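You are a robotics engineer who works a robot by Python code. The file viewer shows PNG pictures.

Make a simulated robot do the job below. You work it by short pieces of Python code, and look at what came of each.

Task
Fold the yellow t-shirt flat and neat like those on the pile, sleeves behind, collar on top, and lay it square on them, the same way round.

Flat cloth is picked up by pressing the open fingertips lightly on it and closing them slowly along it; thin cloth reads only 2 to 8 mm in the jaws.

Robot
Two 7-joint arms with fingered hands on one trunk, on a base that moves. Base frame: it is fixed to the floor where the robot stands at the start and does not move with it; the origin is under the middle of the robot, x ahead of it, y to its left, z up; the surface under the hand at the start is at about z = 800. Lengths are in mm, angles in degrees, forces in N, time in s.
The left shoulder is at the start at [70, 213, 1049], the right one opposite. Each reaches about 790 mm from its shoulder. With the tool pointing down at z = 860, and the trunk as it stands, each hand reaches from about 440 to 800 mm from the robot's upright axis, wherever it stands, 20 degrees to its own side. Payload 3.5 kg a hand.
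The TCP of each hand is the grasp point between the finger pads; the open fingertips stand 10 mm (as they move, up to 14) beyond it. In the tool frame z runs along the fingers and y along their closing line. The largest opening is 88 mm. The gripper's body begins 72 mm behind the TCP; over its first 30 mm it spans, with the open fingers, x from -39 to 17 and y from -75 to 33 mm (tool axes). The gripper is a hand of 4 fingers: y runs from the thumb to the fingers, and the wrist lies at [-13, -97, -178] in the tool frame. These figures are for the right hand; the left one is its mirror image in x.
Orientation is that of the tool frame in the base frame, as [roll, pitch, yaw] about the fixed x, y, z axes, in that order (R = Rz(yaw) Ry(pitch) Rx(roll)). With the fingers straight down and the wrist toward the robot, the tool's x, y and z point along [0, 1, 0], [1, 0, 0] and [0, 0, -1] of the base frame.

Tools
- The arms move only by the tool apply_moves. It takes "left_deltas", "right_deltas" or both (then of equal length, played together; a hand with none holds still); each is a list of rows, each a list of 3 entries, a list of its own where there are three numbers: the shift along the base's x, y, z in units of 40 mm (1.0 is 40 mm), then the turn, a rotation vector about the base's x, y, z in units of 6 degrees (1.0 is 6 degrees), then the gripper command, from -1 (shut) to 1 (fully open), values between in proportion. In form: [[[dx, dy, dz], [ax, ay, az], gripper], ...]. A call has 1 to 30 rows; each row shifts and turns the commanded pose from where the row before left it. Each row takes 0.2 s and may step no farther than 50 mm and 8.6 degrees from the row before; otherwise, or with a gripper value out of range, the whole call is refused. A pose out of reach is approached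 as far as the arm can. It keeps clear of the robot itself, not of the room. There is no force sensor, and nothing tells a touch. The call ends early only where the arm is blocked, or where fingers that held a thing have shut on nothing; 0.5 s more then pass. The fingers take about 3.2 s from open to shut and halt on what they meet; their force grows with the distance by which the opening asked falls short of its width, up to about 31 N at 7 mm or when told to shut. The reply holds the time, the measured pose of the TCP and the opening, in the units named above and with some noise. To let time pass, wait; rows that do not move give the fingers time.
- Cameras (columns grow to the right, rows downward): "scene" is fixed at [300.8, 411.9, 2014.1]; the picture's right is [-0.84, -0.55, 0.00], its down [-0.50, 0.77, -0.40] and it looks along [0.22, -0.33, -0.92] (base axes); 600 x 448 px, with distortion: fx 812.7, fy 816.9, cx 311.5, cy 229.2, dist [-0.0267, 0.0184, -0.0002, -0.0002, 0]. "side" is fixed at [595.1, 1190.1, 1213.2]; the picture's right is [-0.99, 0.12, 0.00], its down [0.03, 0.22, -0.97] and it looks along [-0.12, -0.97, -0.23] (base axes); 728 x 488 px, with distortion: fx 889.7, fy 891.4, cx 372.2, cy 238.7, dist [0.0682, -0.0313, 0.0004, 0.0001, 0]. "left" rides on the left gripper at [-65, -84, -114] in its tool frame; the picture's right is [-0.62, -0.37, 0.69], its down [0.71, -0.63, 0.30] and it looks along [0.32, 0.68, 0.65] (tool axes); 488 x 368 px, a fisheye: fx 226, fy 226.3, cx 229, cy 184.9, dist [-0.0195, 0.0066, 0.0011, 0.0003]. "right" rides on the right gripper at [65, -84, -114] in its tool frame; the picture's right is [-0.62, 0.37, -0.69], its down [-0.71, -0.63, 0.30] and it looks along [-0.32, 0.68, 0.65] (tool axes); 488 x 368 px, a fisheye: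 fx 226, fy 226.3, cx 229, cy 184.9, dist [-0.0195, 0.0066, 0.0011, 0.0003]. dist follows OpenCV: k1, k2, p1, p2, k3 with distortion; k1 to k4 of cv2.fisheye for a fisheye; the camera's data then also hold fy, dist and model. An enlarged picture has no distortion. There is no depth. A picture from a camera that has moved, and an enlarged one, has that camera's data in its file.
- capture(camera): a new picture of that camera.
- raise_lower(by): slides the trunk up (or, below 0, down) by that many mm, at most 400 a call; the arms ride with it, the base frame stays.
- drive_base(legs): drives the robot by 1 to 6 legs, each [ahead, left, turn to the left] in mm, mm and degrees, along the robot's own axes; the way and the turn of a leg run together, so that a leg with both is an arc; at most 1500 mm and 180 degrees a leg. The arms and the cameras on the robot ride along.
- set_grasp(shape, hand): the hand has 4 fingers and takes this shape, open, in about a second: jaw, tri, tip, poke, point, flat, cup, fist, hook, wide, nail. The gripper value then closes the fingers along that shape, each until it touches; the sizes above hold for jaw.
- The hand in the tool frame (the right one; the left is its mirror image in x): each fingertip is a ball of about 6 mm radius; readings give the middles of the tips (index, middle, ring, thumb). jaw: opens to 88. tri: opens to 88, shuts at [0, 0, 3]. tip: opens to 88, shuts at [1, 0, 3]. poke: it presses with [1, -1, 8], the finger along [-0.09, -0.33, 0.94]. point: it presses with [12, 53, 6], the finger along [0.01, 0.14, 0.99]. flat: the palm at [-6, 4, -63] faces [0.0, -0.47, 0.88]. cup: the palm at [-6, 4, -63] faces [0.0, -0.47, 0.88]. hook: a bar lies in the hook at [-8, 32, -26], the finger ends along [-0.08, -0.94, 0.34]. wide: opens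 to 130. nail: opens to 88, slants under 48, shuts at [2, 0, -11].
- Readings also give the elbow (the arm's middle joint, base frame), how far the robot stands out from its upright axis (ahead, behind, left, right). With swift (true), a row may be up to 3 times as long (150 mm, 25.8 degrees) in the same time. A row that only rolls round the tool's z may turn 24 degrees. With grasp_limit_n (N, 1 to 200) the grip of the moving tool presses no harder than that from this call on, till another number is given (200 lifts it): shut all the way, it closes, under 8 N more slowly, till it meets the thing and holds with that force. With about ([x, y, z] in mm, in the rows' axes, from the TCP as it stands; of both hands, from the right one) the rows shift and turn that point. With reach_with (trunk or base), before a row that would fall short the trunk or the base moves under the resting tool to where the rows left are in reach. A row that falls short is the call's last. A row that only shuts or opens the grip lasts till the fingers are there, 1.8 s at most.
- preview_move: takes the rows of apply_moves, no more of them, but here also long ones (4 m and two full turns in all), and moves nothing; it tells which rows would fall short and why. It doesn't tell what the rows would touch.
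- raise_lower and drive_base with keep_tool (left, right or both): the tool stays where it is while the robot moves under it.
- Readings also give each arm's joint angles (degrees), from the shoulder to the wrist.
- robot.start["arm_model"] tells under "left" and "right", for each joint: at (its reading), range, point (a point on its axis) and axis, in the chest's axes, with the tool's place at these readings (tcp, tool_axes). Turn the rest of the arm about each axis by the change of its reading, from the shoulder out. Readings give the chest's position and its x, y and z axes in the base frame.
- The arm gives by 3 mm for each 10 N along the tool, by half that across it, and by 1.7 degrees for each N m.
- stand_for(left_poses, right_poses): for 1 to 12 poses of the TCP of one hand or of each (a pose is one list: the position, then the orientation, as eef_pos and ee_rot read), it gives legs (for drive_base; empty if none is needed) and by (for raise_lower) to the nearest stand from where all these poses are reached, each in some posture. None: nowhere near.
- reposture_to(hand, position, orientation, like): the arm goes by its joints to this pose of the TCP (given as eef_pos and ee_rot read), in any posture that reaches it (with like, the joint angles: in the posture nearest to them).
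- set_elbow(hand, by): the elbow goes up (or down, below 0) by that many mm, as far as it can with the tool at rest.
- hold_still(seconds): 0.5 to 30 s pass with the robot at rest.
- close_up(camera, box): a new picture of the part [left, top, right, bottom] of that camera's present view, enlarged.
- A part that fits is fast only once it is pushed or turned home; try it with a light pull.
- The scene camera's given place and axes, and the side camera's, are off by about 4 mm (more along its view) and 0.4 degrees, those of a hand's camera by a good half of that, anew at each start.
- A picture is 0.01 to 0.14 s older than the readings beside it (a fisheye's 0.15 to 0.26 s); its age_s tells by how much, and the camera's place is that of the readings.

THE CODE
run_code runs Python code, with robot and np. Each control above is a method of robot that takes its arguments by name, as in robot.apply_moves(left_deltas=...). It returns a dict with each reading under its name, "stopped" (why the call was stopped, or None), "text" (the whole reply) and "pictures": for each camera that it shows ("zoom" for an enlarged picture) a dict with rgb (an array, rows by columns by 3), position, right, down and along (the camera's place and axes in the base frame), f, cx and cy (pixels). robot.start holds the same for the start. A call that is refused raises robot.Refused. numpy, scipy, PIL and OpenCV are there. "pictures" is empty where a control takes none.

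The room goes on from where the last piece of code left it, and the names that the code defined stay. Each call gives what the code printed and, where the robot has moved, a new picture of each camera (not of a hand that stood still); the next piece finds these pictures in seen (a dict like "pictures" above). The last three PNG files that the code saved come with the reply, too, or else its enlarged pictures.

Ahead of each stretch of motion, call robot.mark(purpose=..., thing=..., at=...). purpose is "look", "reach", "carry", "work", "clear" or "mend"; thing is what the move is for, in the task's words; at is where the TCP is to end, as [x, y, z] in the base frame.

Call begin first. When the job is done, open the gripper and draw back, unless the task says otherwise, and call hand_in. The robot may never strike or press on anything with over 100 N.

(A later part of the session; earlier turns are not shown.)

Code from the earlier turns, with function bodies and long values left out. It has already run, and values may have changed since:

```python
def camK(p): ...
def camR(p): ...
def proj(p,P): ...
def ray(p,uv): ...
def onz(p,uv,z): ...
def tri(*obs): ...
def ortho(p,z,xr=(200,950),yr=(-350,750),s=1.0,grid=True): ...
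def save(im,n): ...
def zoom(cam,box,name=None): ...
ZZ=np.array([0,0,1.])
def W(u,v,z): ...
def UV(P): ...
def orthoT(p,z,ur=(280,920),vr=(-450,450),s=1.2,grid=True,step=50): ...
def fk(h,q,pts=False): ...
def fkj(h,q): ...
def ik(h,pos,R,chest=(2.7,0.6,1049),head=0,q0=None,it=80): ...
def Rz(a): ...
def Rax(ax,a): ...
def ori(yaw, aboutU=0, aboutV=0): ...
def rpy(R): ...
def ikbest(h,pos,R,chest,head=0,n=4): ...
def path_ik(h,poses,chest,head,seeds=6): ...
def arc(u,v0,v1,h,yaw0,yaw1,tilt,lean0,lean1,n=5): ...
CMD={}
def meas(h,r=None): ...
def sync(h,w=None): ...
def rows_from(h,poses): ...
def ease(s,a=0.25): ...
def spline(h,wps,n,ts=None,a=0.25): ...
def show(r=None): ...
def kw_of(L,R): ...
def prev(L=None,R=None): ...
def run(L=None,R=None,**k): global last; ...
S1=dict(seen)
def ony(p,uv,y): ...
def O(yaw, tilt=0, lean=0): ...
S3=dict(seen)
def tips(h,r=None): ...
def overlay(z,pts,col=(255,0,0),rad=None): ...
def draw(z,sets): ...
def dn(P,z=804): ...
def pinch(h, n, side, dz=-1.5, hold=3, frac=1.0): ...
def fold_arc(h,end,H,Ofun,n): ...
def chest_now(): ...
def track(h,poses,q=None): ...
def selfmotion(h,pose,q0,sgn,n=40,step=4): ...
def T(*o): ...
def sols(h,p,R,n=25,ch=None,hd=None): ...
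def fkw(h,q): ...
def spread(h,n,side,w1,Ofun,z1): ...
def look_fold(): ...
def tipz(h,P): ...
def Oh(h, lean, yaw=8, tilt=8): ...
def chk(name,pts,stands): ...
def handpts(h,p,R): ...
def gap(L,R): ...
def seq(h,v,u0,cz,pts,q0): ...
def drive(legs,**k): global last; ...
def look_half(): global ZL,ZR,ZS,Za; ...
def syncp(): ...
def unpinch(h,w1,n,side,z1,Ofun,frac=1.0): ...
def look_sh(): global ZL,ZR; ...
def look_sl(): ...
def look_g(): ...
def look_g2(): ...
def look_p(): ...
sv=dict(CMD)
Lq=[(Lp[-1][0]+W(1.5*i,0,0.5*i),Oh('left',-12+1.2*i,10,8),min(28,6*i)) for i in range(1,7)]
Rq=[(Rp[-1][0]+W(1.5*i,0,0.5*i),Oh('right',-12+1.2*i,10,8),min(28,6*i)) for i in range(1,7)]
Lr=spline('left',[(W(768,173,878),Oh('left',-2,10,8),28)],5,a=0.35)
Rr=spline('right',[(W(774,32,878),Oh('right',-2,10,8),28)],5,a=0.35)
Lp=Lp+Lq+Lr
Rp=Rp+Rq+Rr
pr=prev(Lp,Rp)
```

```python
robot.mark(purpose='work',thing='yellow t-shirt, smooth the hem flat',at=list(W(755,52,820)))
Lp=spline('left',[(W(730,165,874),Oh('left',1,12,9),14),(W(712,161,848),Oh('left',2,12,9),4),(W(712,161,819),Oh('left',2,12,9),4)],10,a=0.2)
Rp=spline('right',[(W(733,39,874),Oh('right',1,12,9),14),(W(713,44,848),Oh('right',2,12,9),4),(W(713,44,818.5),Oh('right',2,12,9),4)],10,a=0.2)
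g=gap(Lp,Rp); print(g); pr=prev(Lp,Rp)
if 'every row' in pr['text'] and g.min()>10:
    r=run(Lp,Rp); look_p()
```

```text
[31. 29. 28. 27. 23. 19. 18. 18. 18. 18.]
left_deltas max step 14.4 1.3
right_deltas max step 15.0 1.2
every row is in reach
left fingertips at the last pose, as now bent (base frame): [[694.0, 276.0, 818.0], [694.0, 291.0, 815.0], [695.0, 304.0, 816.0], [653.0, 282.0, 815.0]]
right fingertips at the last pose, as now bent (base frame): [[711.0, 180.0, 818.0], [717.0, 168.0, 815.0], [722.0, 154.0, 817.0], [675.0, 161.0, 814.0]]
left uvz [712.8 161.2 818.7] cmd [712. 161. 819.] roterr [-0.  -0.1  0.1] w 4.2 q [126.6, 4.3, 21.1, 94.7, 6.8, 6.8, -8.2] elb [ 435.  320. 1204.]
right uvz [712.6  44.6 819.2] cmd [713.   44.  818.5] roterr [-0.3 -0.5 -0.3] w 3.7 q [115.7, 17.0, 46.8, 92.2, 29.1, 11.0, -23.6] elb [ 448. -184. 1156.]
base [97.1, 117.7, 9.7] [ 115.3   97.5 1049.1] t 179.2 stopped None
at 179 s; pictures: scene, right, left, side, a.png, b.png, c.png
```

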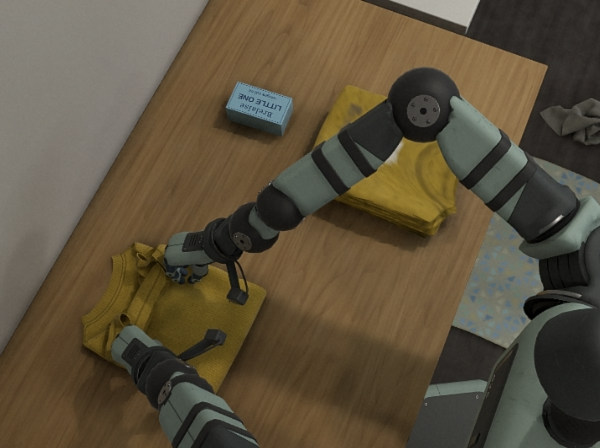

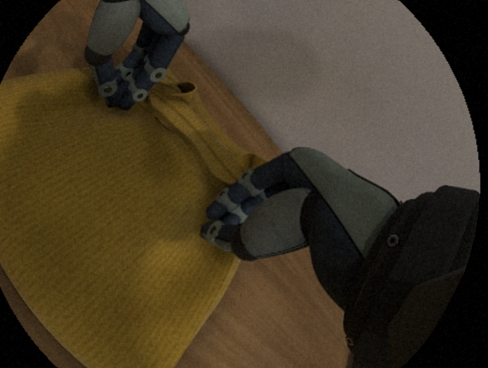

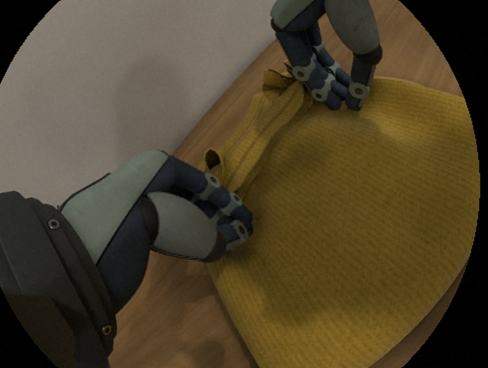

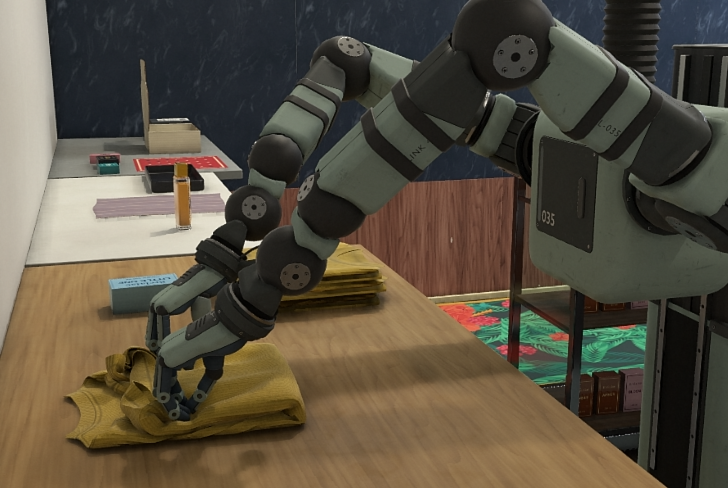

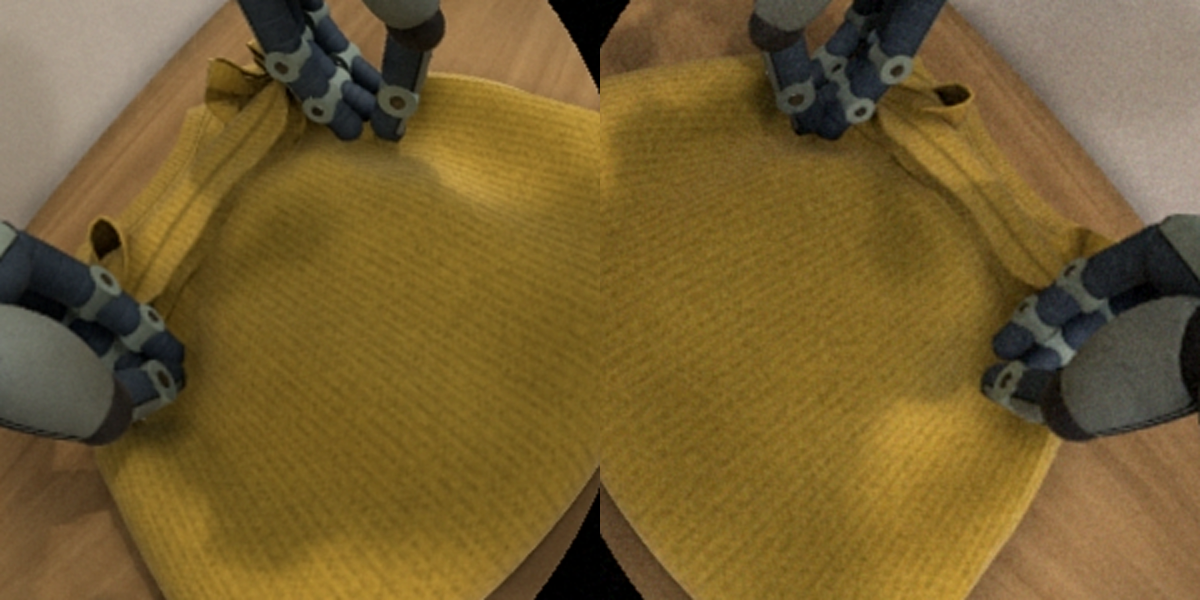

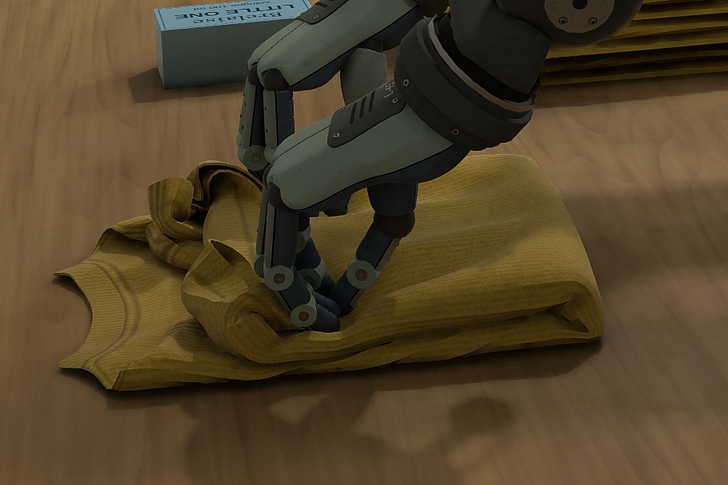

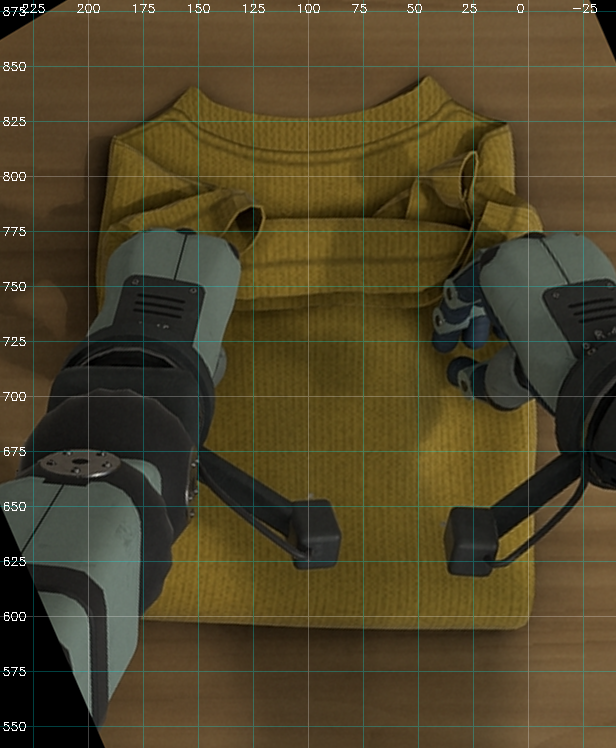

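```python
Lp=spread('left',17,+1,88,lambda s:Oh('left',2+2.5*s,12+2*s,9),819)
Rp=spread('right',17,+1,88,lambda s:Oh('right',2+2.5*s,12+2*s,9),818.5)
Lp+=[Lp[-1]]; Rp+=[Rp[-1]]
g=gap(Lp,Rp); print(g); pr=prev(Lp,Rp)
if 'every row' in pr['text'] and g.min()>0:
    r=run(Lp,Rp); look_p(); print(UV(tips('left')).round(1),UV(tips('right')).round(1))
```

```text
[17. 16. 16. 15. 14. 14. 13. 13. 12. 11. 11. 10.  9.  9.  8.  8.  7.  7.
  7.]
left_deltas max step 2.5 0.2
right_deltas max step 2.5 0.2
every row is in reach
left fingertips at the last pose, as now bent (base frame): [[722.0, 275.0, 818.0], [722.0, 289.0, 816.0], [721.0, 303.0, 816.0], [715.0, 280.0, 818.0]]
right fingertips at the last pose, as now bent (base frame): [[739.0, 191.0, 817.0], [744.0, 178.0, 815.0], [751.0, 166.0, 817.0], [728.0, 181.0, 816.0]]
left uvz [754.2 152.2 818.9] cmd [753.1 152.4 819. ] roterr [-0.2  0.1 -0. ] w 80.3 q [121.5, 2.5, 20.6, 83.3, 4.3, 2.7, -11.1] elb [ 449.  311. 1180.]
right uvz [754.7  52.7 819. ] cmd [754.1  52.6 818.5] roterr [-0.2  0.1 -0.3] w 84.9 q [112.1, 13.1, 45.8, 80.2, 24.8, 6.0, -28.7] elb [ 458. -164. 1140.]
base [97.1, 117.7, 9.7] [ 115.1   97.5 1049.1] t 184.4 stopped None
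[[800.2 135.7 823.1]
 [805.1 149.5 820.4]
 [808.2 162.4 820.8]
 [710.8 162.  811.7]] [[800.3  69.7 822.5]
 [805.4  57.1 819.9]
 [809.9  42.6 821.4]
 [705.3  40.2 813.3]]
at 186 s; pictures: scene, right, left, side, a.png, b.png, c.png
```

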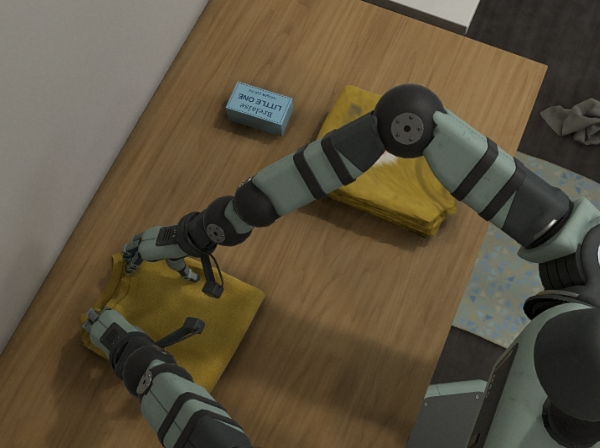

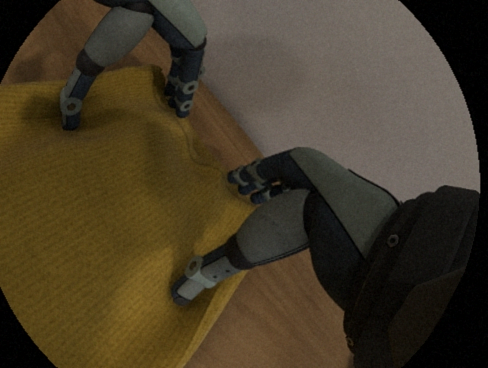

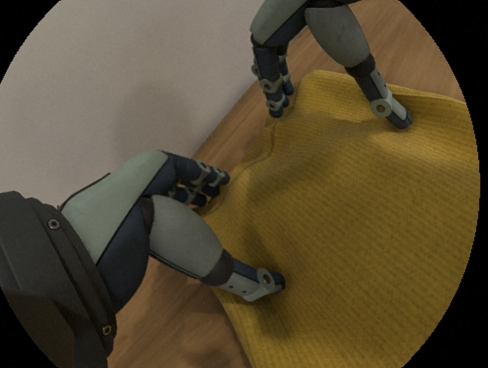

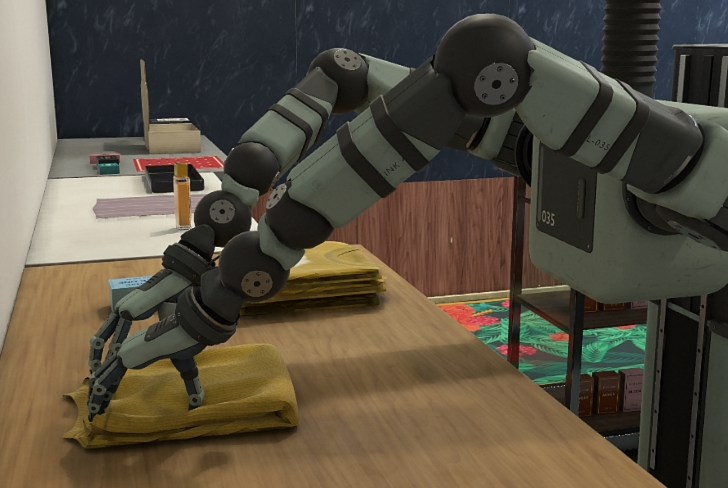

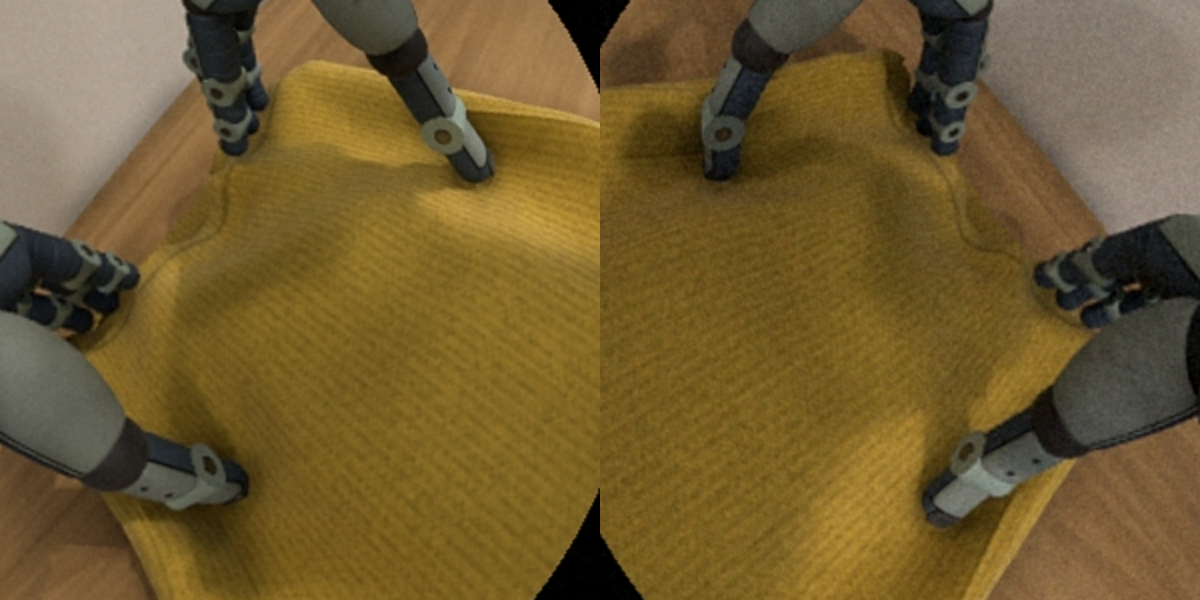

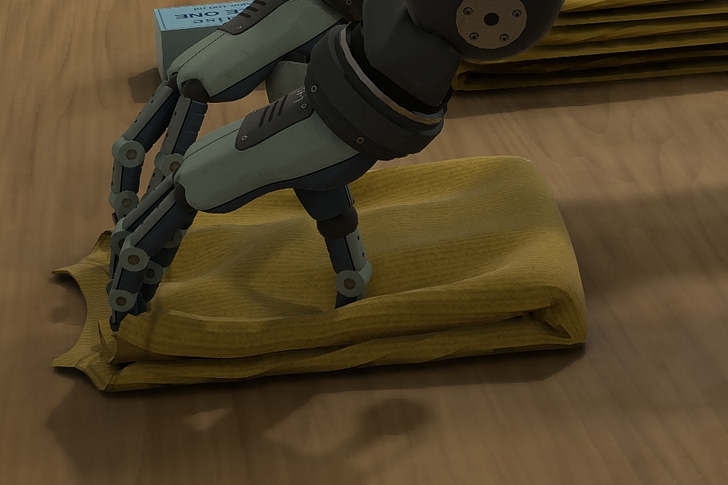

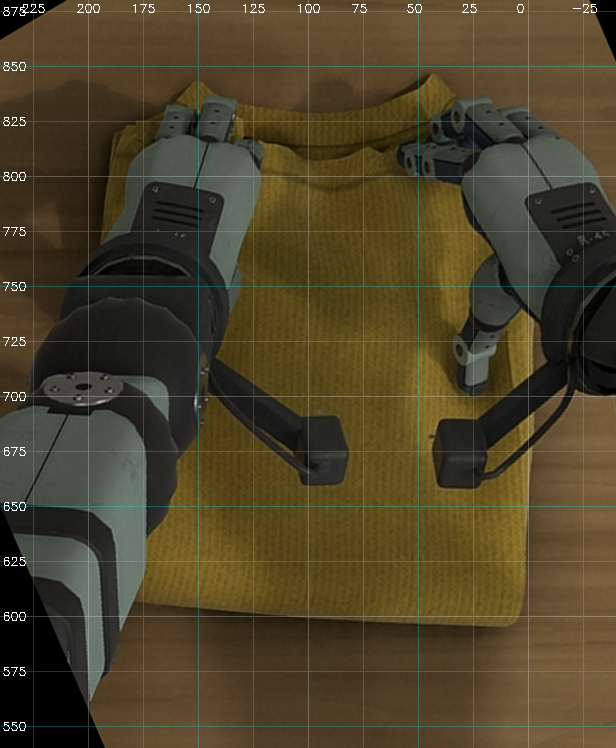

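```python
Lp=spline('left',[(W(755,155,852),Oh('left',5,13,9),84),(W(670,164,872),Oh('left',8,11,8),60),(W(610,167,858),Oh('left',11,10,8),42)],13,ts=[0,0.22,0.62,1],a=0.15)
Rp=spline('right',[(W(756,50,852),Oh('right',5,13,9),84),(W(666,45,872),Oh('right',8,11,8),60),(W(602,44,858),Oh('right',11,10,8),42)],13,ts=[0,0.22,0.62,1],a=0.15)
g=gap(Lp,Rp); print(g); pr=prev(Lp,Rp)
if 'every row' in pr['text'] and g.min()>0:
    robot.mark(purpose='reach',thing='folded yellow t-shirt, its fold',at=list(W(600,44,812)))
    r=run(Lp,Rp); look_p(); print(UV(tips('left')).round(1),UV(tips('right')).round(1))
    ZL=robot.capture(camera='left')['pictures']['left']; ZR=robot.capture(camera='right')['pictures']['right']
    a=orthoT(ZL,810,(540,720),(-20,230),2.6,step=25); b=orthoT(ZR,810,(540,720),(-20,230),2.6,step=25)
    save(np.clip(np.hstack([a,b])*1.35,0,255).astype(np.uint8),'a.png')
print(UV(onz(S1['scene'],[(547,65)],800)).round(),UV(onz(S3['scene'],[(545,112),(560,143),(598,140)],0)).round())
```

```text
[ 7.  8.  8.  9. 10. 12. 12. 12. 13. 14. 14. 14. 13.]
left_deltas max step 25.4 0.8
right_deltas max step 26.8 0.8
every row is in reach
left fingertips at the last pose, as now bent (base frame): [[621.0, 265.0, 866.0], [623.0, 279.0, 864.0], [623.0, 293.0, 866.0], [528.0, 269.0, 847.0]]
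right fingertips at the last pose, as now bent (base frame): [[628.0, 169.0, 866.0], [635.0, 157.0, 865.0], [640.0, 144.0, 866.0], [536.0, 129.0, 848.0]]
left uvz [611.1 167.2 857.7] cmd [610. 167. 858.] roterr [-0.3  0.1 -0.4] w 44.7 q [142.1, 5.4, 24.4, 126.4, 14.2, 30.7, 0.8] elb [ 384.  325. 1267.]
right uvz [602.8  44.3 857.8] cmd [602.  44. 858.] roterr [-0.3 -0.3 -0.1] w 39.4 q [127.6, 19.9, 49.8, 125.6, 42.8, 34.1, -2.1] elb [ 417. -197. 1209.]
base [97.1, 117.7, 9.7] [ 114.5   97.6 1049.8] t 191.7 stopped None
[[641.4 156.2 861.1]
 [637.9 170.2 859.2]
 [642.9 184.  861.7]
 [585.4 172.2 849.5]] [[627.5  53.9 860.8]
 [630.1  40.6 859.8]
 [634.   26.9 861.4]
 [579.1  40.4 849.3]]
[[ 315. -588.  800.]] [[  239. -1051.     0.]
 [  170.  -970.     0.]
 [   73. -1022.    -0.]]
at 192 s; pictures: scene, right, left, side, b.png, c.png, a.png
```

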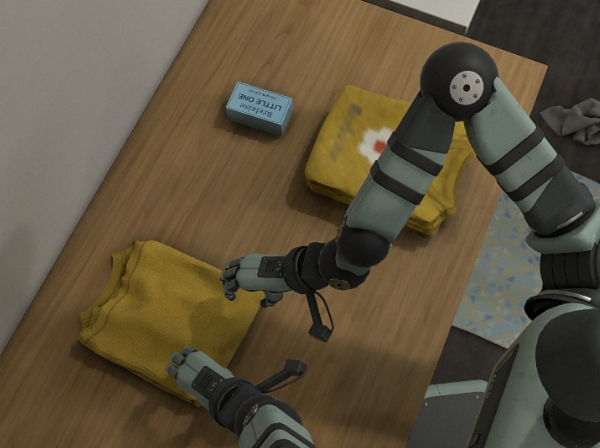

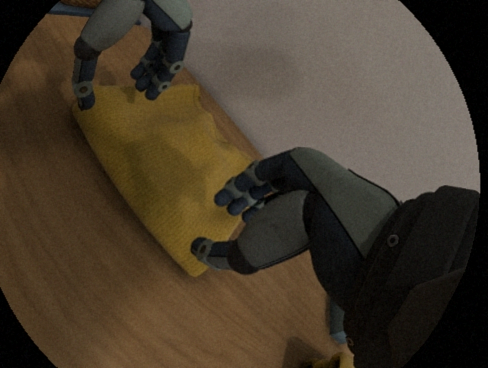

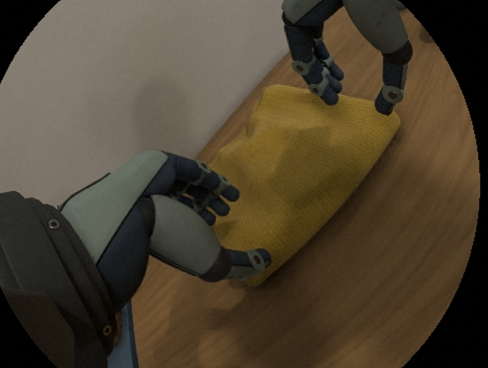

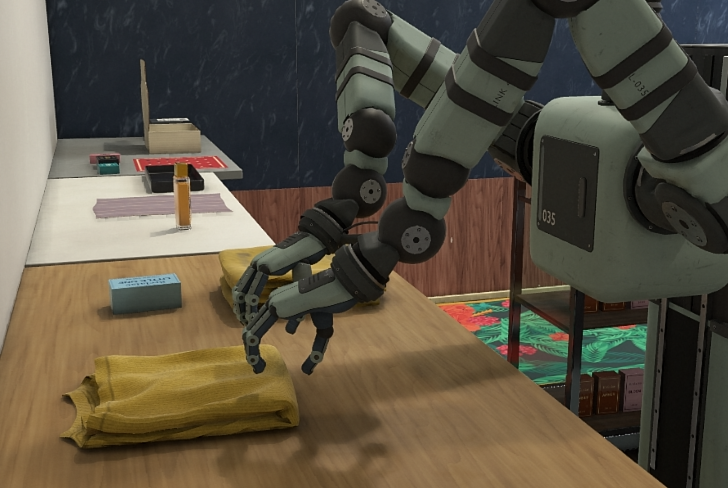

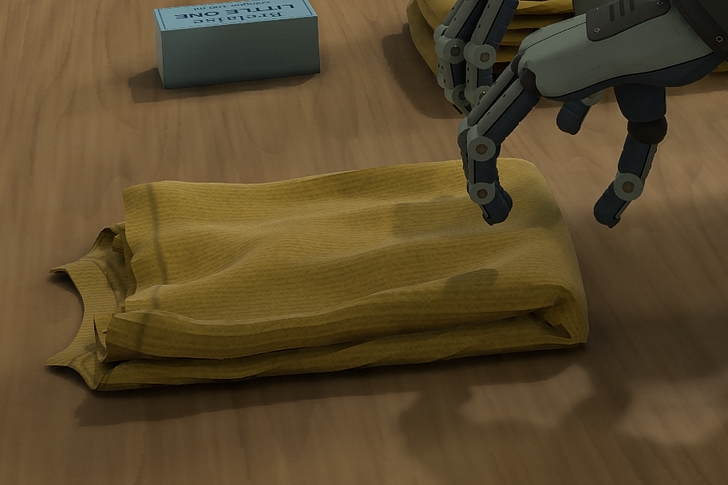

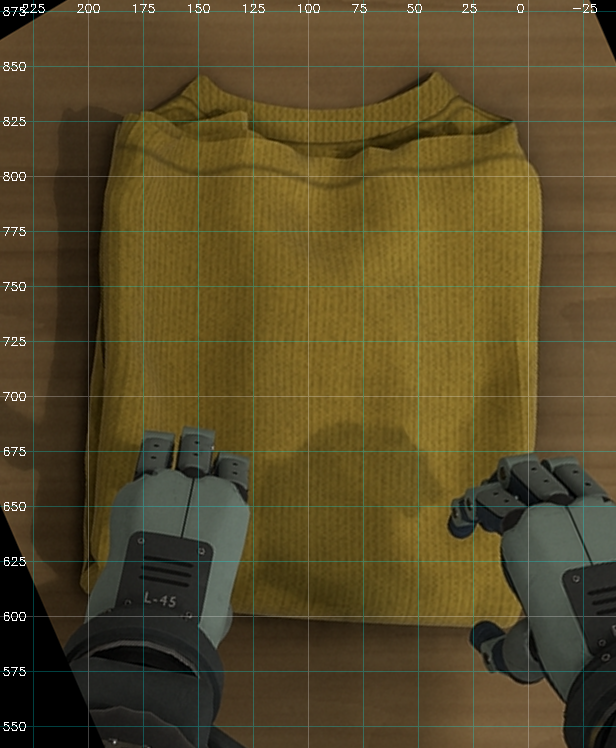

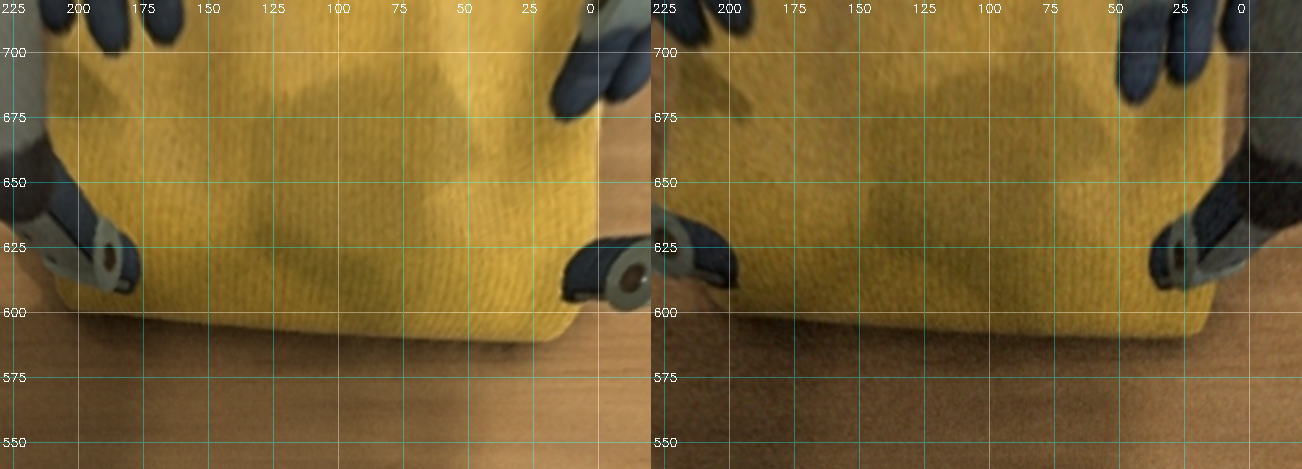

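```python
Lp=spline('left',[(W(606,167,812.5),Oh('left',13,10,8),32)],7,a=0.35)
Rp=spline('right',[(W(598,44,812),Oh('right',13,10,8),32)],7,a=0.35)
pr=prev(Lp,Rp)
if 'every row' in pr['text']:
    r=run(Lp,Rp); look_g(); zoom('side',[200,330,360,450],'b.png'); print(UV(tips('left')).round(1),UV(tips('right')).round(1))
```

```text
left_deltas max step 10.0 0.4
right_deltas max step 10.1 0.4
every row is in reach
left fingertips at the last pose, as now bent (base frame): [[601.0, 264.0, 817.0], [595.0, 278.0, 815.0], [597.0, 292.0, 817.0], [543.0, 269.0, 803.0]]
right fingertips at the last pose, as now bent (base frame): [[604.0, 161.0, 816.0], [609.0, 148.0, 815.0], [615.0, 136.0, 817.0], [558.0, 139.0, 802.0]]
left uvz [607.5 167.5 813.2] cmd [606.  167.  812.5] roterr [-0.1 -0.1 -0.5] w 33.2 q [133.4, 3.1, 22.7, 126.0, 12.8, 41.7, -0.2] elb [ 416.  314. 1234.]
right uvz [599.2  44.1 812.4] cmd [598.  44. 812.] roterr [-0.5 -0.1 -0.1] w 33.0 q [120.5, 17.4, 46.0, 125.1, 39.2, 44.4, -3.6] elb [ 437. -186. 1179.]
base [97.1, 117.7, 9.7] [ 114.2   97.3 1049.9] t 193.6 stopped None
[[629.  158.2 816.3]
 [631.3 171.7 814.7]
 [633.8 186.  816.9]
 [587.5 171.  805.9]] [[620.4  53.2 814.5]
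 [623.   39.5 814.5]
 [625.1  25.6 815.1]
 [577.4  40.  805.2]]
at 194 s; pictures: scene, right, left, side, a.png, b.png
```

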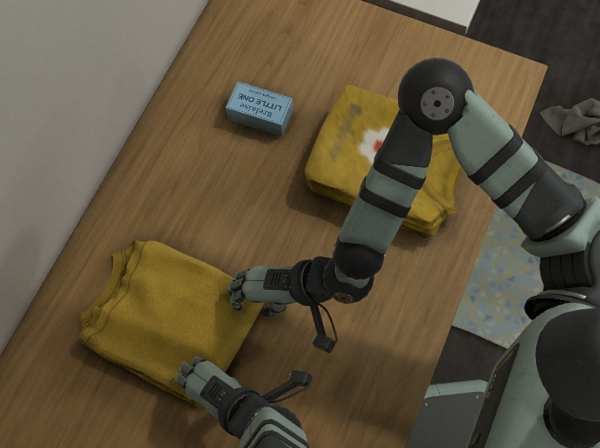

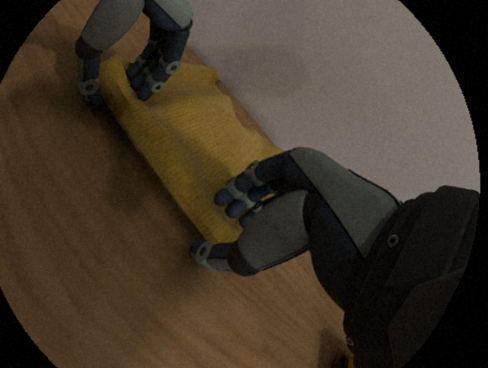

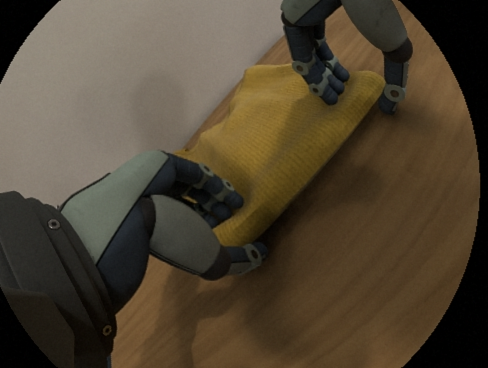

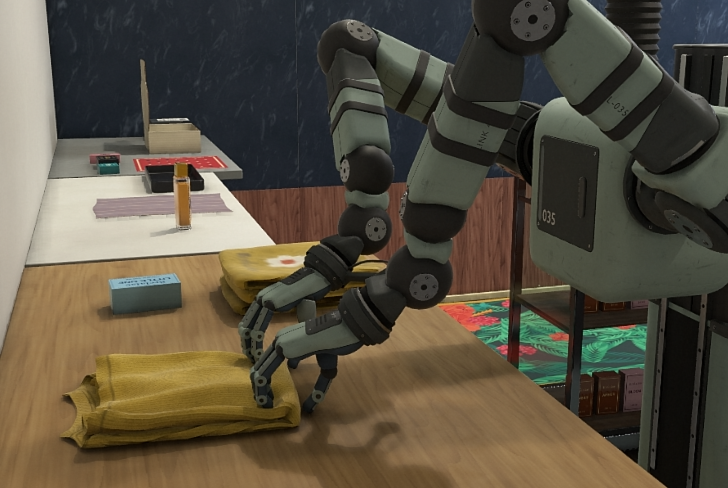

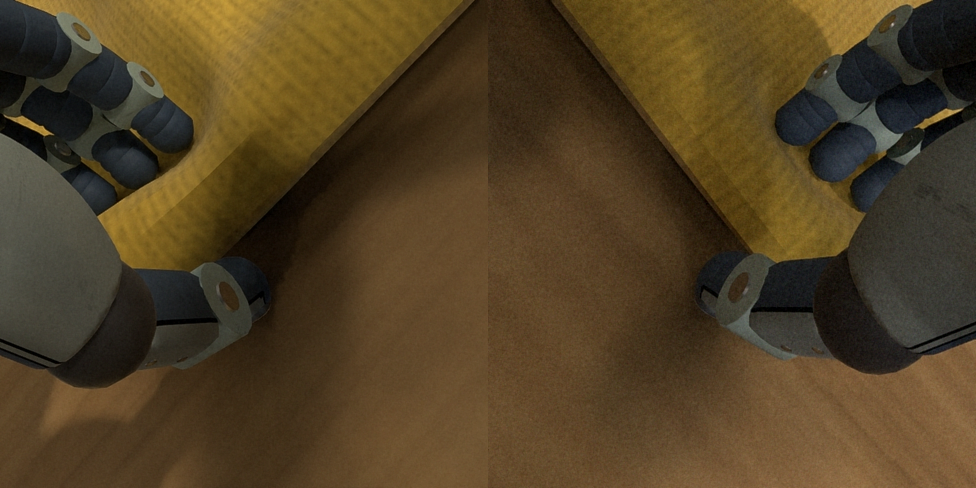

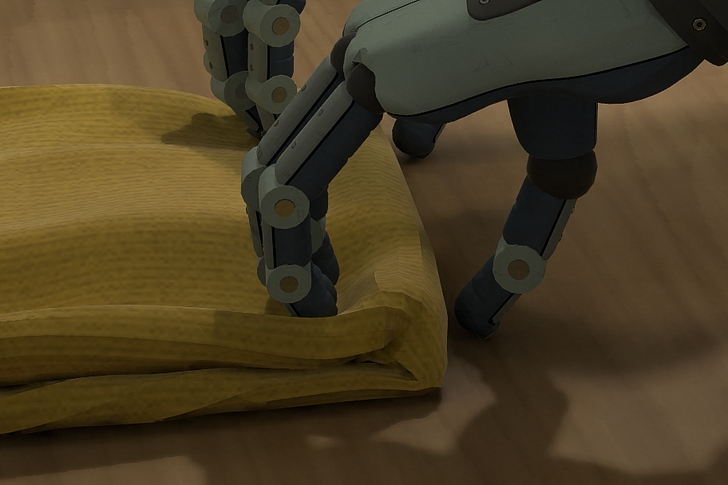

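```python
robot.mark(purpose='work',thing='folded yellow t-shirt, grip its fold',at=list(W(610,46,811)))
def scoop(h,n=9):
    p,R,w=CMD[h]; d=R[:,1].copy(); d[2]=0; d/=np.linalg.norm(d); out=[]
    for i in range(1,n+1):
        s=i/n; sh=min(1,s*1.35)
        out.append((p+d*11*sh+ZZ*(-1.5*min(1,3*s)-0.5*sh),Oh(h,13+9*sh,10,8),w*(1-s)))
    return out+[out[-1]]*4
Lp=scoop('left'); Rp=scoop('right')
r=run(Lp,Rp); look_g(); zoom('side',[200,330,360,450],'b.png'); print(UV(tips('left')).round(1),UV(tips('right')).round(1))
```

```text
left uvz [617.7 164.3 812.5] cmd [616.8 165.  810.5] roterr [-0.4 -0.4 -0.5] w 5.7 q [129.8, 0.7, 22.2, 126.5, 14.2, 55.2, 0.7] elb [ 427.  302. 1217.]
right uvz [609.2  46.6 811.4] cmd [608.8  46.  810. ] roterr [ 0.  -0.4 -0. ] w 4.8 q [117.0, 15.8, 44.6, 125.6, 38.1, 58.2, -4.7] elb [ 447. -178. 1162.]
base [97.1, 117.7, 9.7] [ 113.7   97.3 1048.3] t 197.1 stopped None
[[629.4 158.2 813.5]
 [629.1 172.3 812.6]
 [628.5 186.2 813.2]
 [614.9 160.8 812.3]] [[620.3  54.  812.8]
 [619.5  40.1 811.9]
 [618.3  25.3 811.8]
 [606.8  51.5 813. ]]
at 198 s; pictures: scene, right, left, side, a.png, b.png
```

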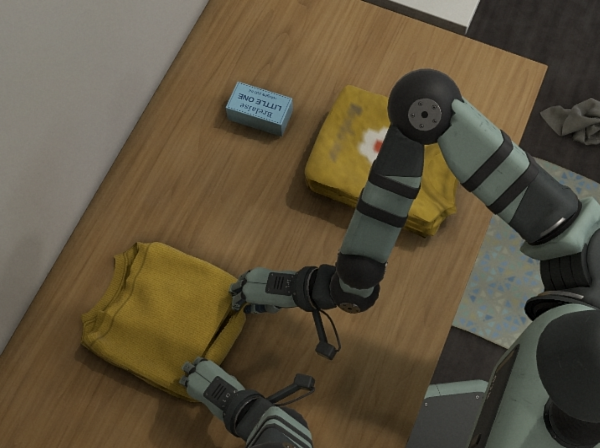

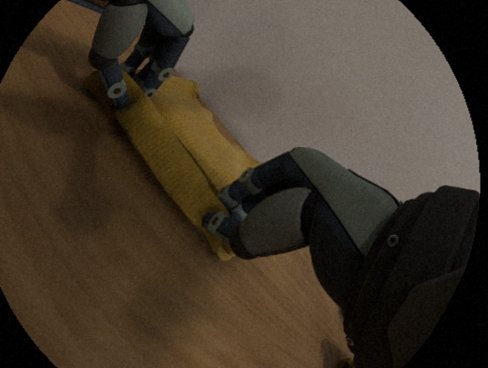

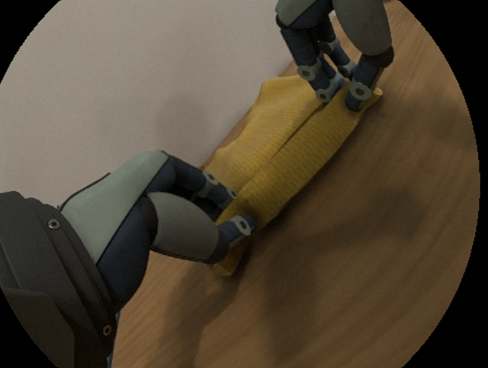

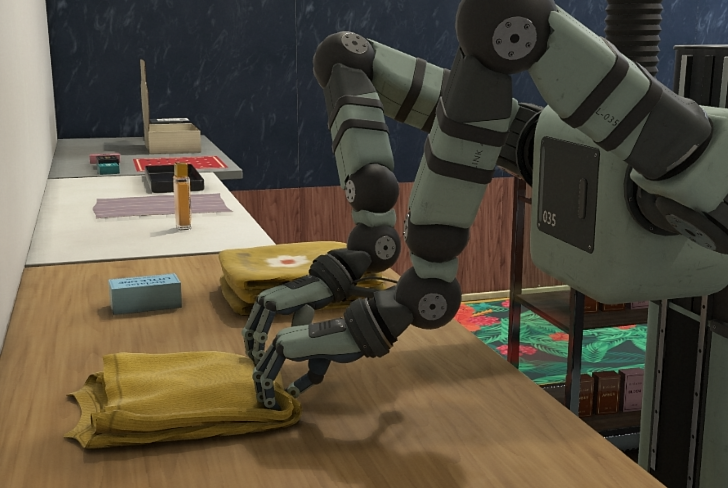

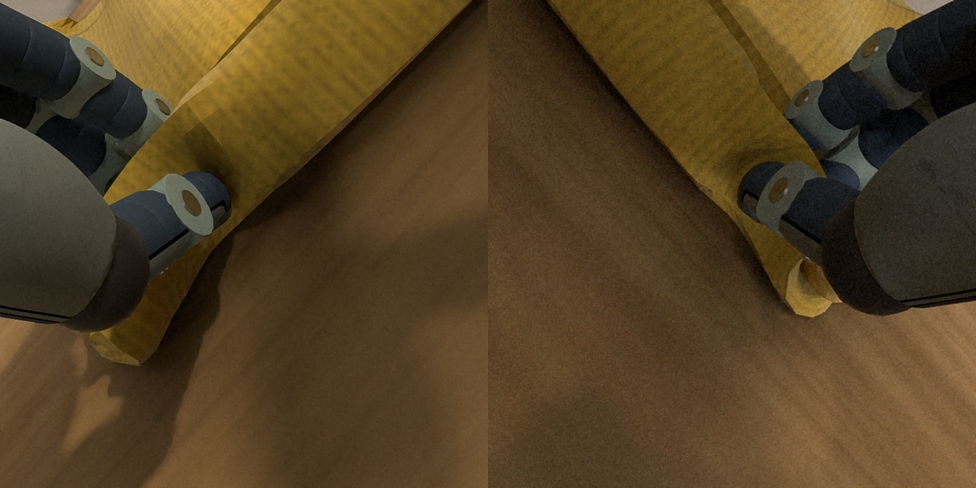

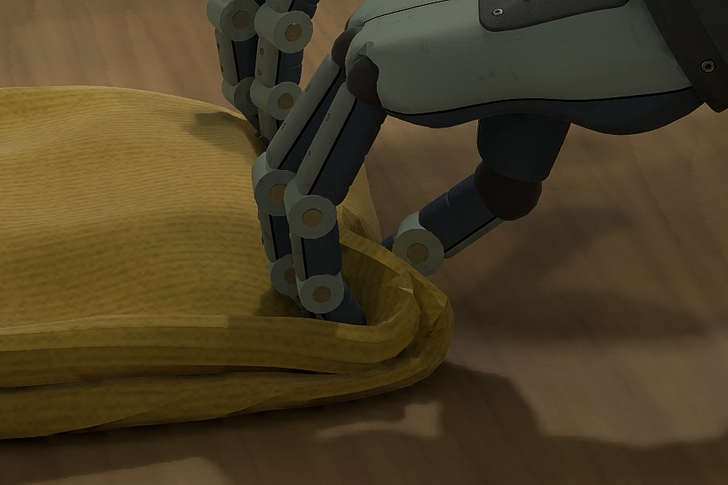

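```python
robot.mark(purpose='carry',thing='folded yellow t-shirt, onto the pile',at=list(W(600,-338,875)))
Lp=spline('left',[(W(624,165,855),Oh('left',21,10,8),0),(W(648,165,912),Oh('left',17,10,8),0)],8)
Rp=spline('right',[(W(616,46,855),Oh('right',21,10,8),0),(W(641,46,914),Oh('right',17,10,8),0)],8)
pr=prev(Lp,Rp)
if 'every row' in pr['text']:
    r=run(Lp,Rp); look_g2(); zoom('side',[40,230,380,460],'b.png')
```

```text
left_deltas max step 18.0 1.2
right_deltas max step 18.4 1.1
every row is in reach
left fingertips at the last pose, as now bent (base frame): [[623.0, 269.0, 912.0], [620.0, 282.0, 911.0], [614.0, 297.0, 911.0], [608.0, 270.0, 912.0]]
right fingertips at the last pose, as now bent (base frame): [[633.0, 167.0, 914.0], [635.0, 151.0, 913.0], [636.0, 136.0, 912.0], [621.0, 161.0, 914.0]]
left uvz [649.  164.6 912. ] cmd [648. 165. 912.] roterr [-0.1 -0.2 -0.3] w 5.7 q [147.2, 6.4, 25.1, 121.9, 14.6, 27.4, -1.0] elb [ 365.  330. 1283.]
right uvz [641.7  46.8 913.3] cmd [641.  46. 914.] roterr [-0.3 -0.4 -0.1] w 3.7 q [131.7, 21.7, 52.5, 120.6, 43.0, 31.1, -7.3] elb [ 403. -205. 1224.]
base [97.1, 117.7, 9.7] [ 114.8   97.2 1049.1] t 201.0 stopped None
at 202 s; pictures: scene, right, left, side, a.png, b.png
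```

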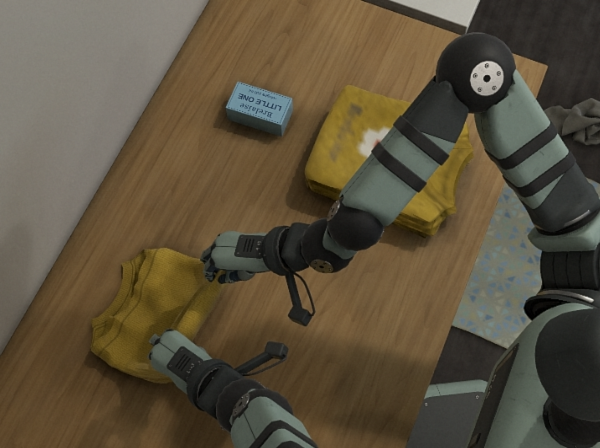

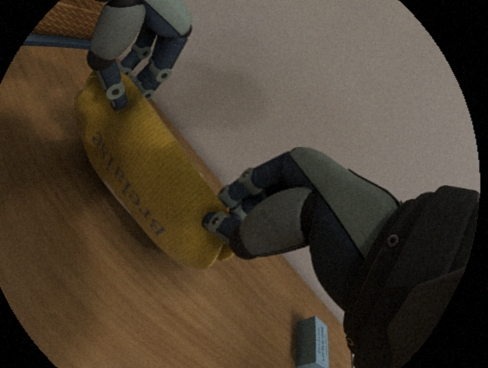

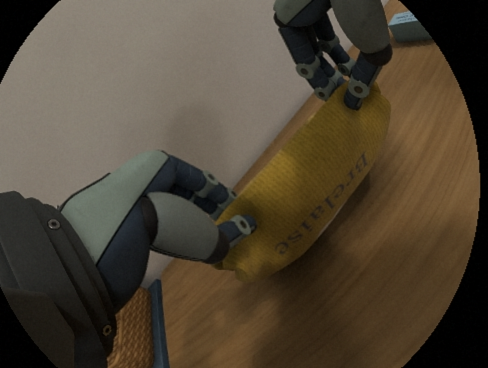

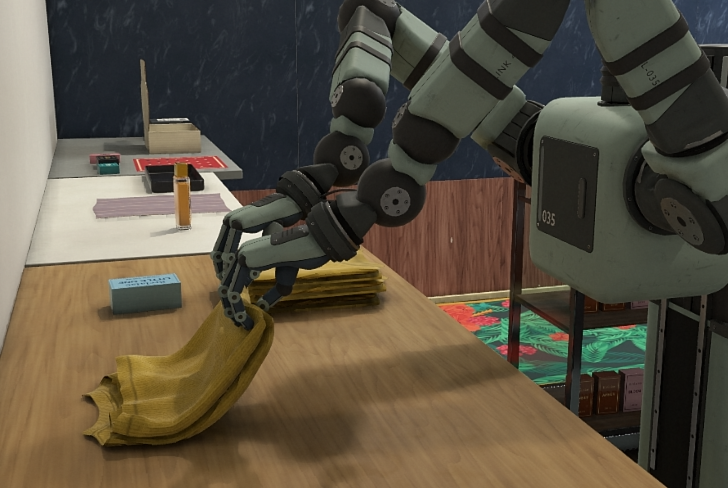

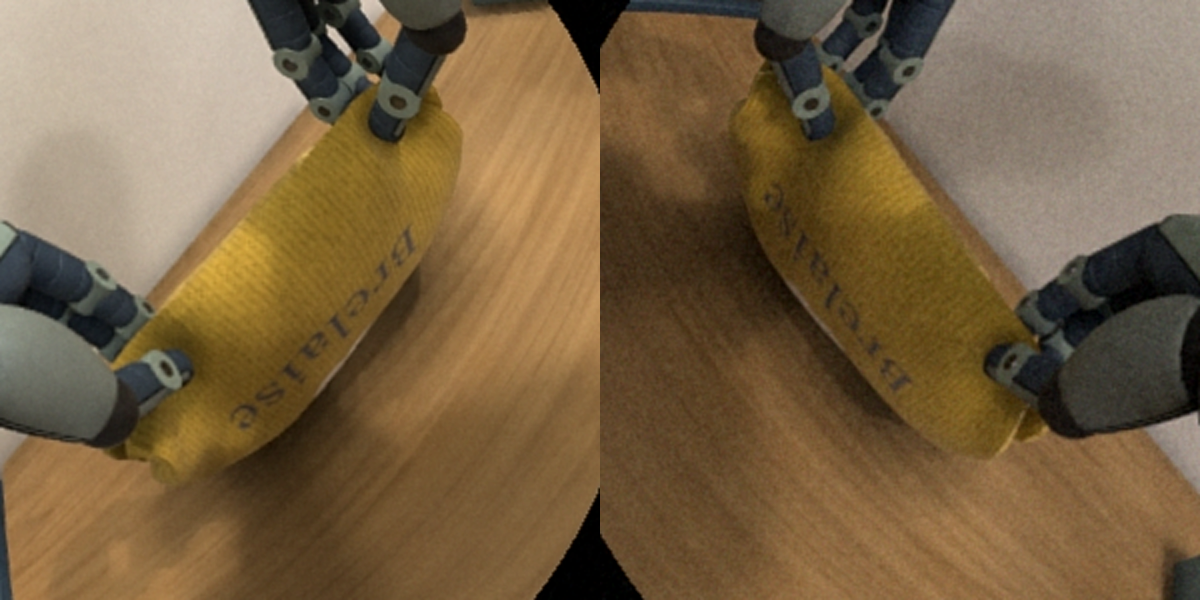

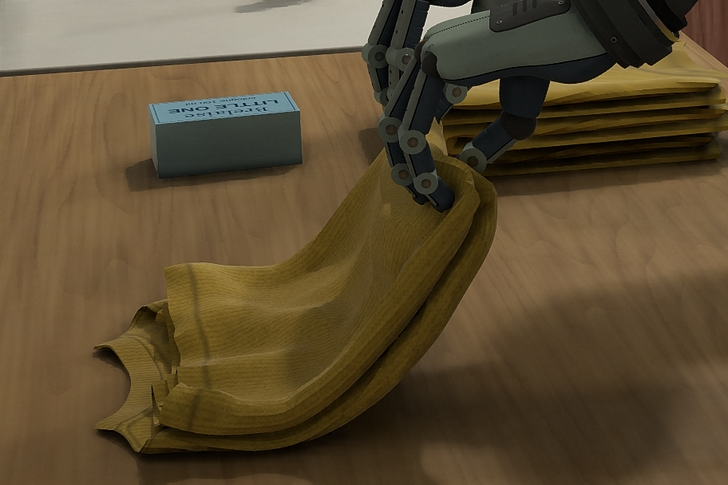

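```python
Lp=spline('left',[(W(678,165,985),Oh('left',11,10,8),0),(W(692,165,1050),Oh('left',6,10,8),0),(W(680,165,1105),Oh('left',3,10,8),0)],14)
Rp=spline('right',[(W(674,46,989),Oh('right',11,10,8),0),(W(692,46,1056),Oh('right',6,10,8),0),(W(680,46,1111),Oh('right',3,10,8),0)],14)
pr=prev(Lp,Rp)
if 'every row' in pr['text']:
    r=run(Lp,Rp); look_g2(); zoom('side',[60,60,400,440],'b.png')
```

```text
left_deltas max step 19.5 1.5
right_deltas max step 20.2 1.4
every row is in reach
left fingertips at the last pose, as now bent (base frame): [[654.0, 275.0, 1102.0], [651.0, 288.0, 1101.0], [641.0, 303.0, 1104.0], [640.0, 276.0, 1105.0]]
right fingertips at the last pose, as now bent (base frame): [[671.0, 173.0, 1108.0], [672.0, 158.0, 1107.0], [672.0, 143.0, 1107.0], [659.0, 167.0, 1111.0]]
left uvz [ 681.4  164.5 1104.6] cmd [ 680.  165. 1105.] roterr [-0.2 -0.  -0.3] w 5.1 q [159.8, 6.9, 27.8, 88.2, 17.7, -31.7, -4.5] elb [ 308.  331. 1317.]
right uvz [ 680.6   46.4 1110.6] cmd [ 680.   46. 1111.] roterr [-0.5 -0.1  0. ] w 3.5 q [146.2, 14.6, 58.4, 80.1, 53.1, -24.2, -23.7] elb [ 354. -167. 1283.]
base [97.1, 117.7, 9.7] [ 114.6   97.2 1048.7] t 205.9 stopped None
at 206 s; pictures: scene, right, left, side, a.png, b.png
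```

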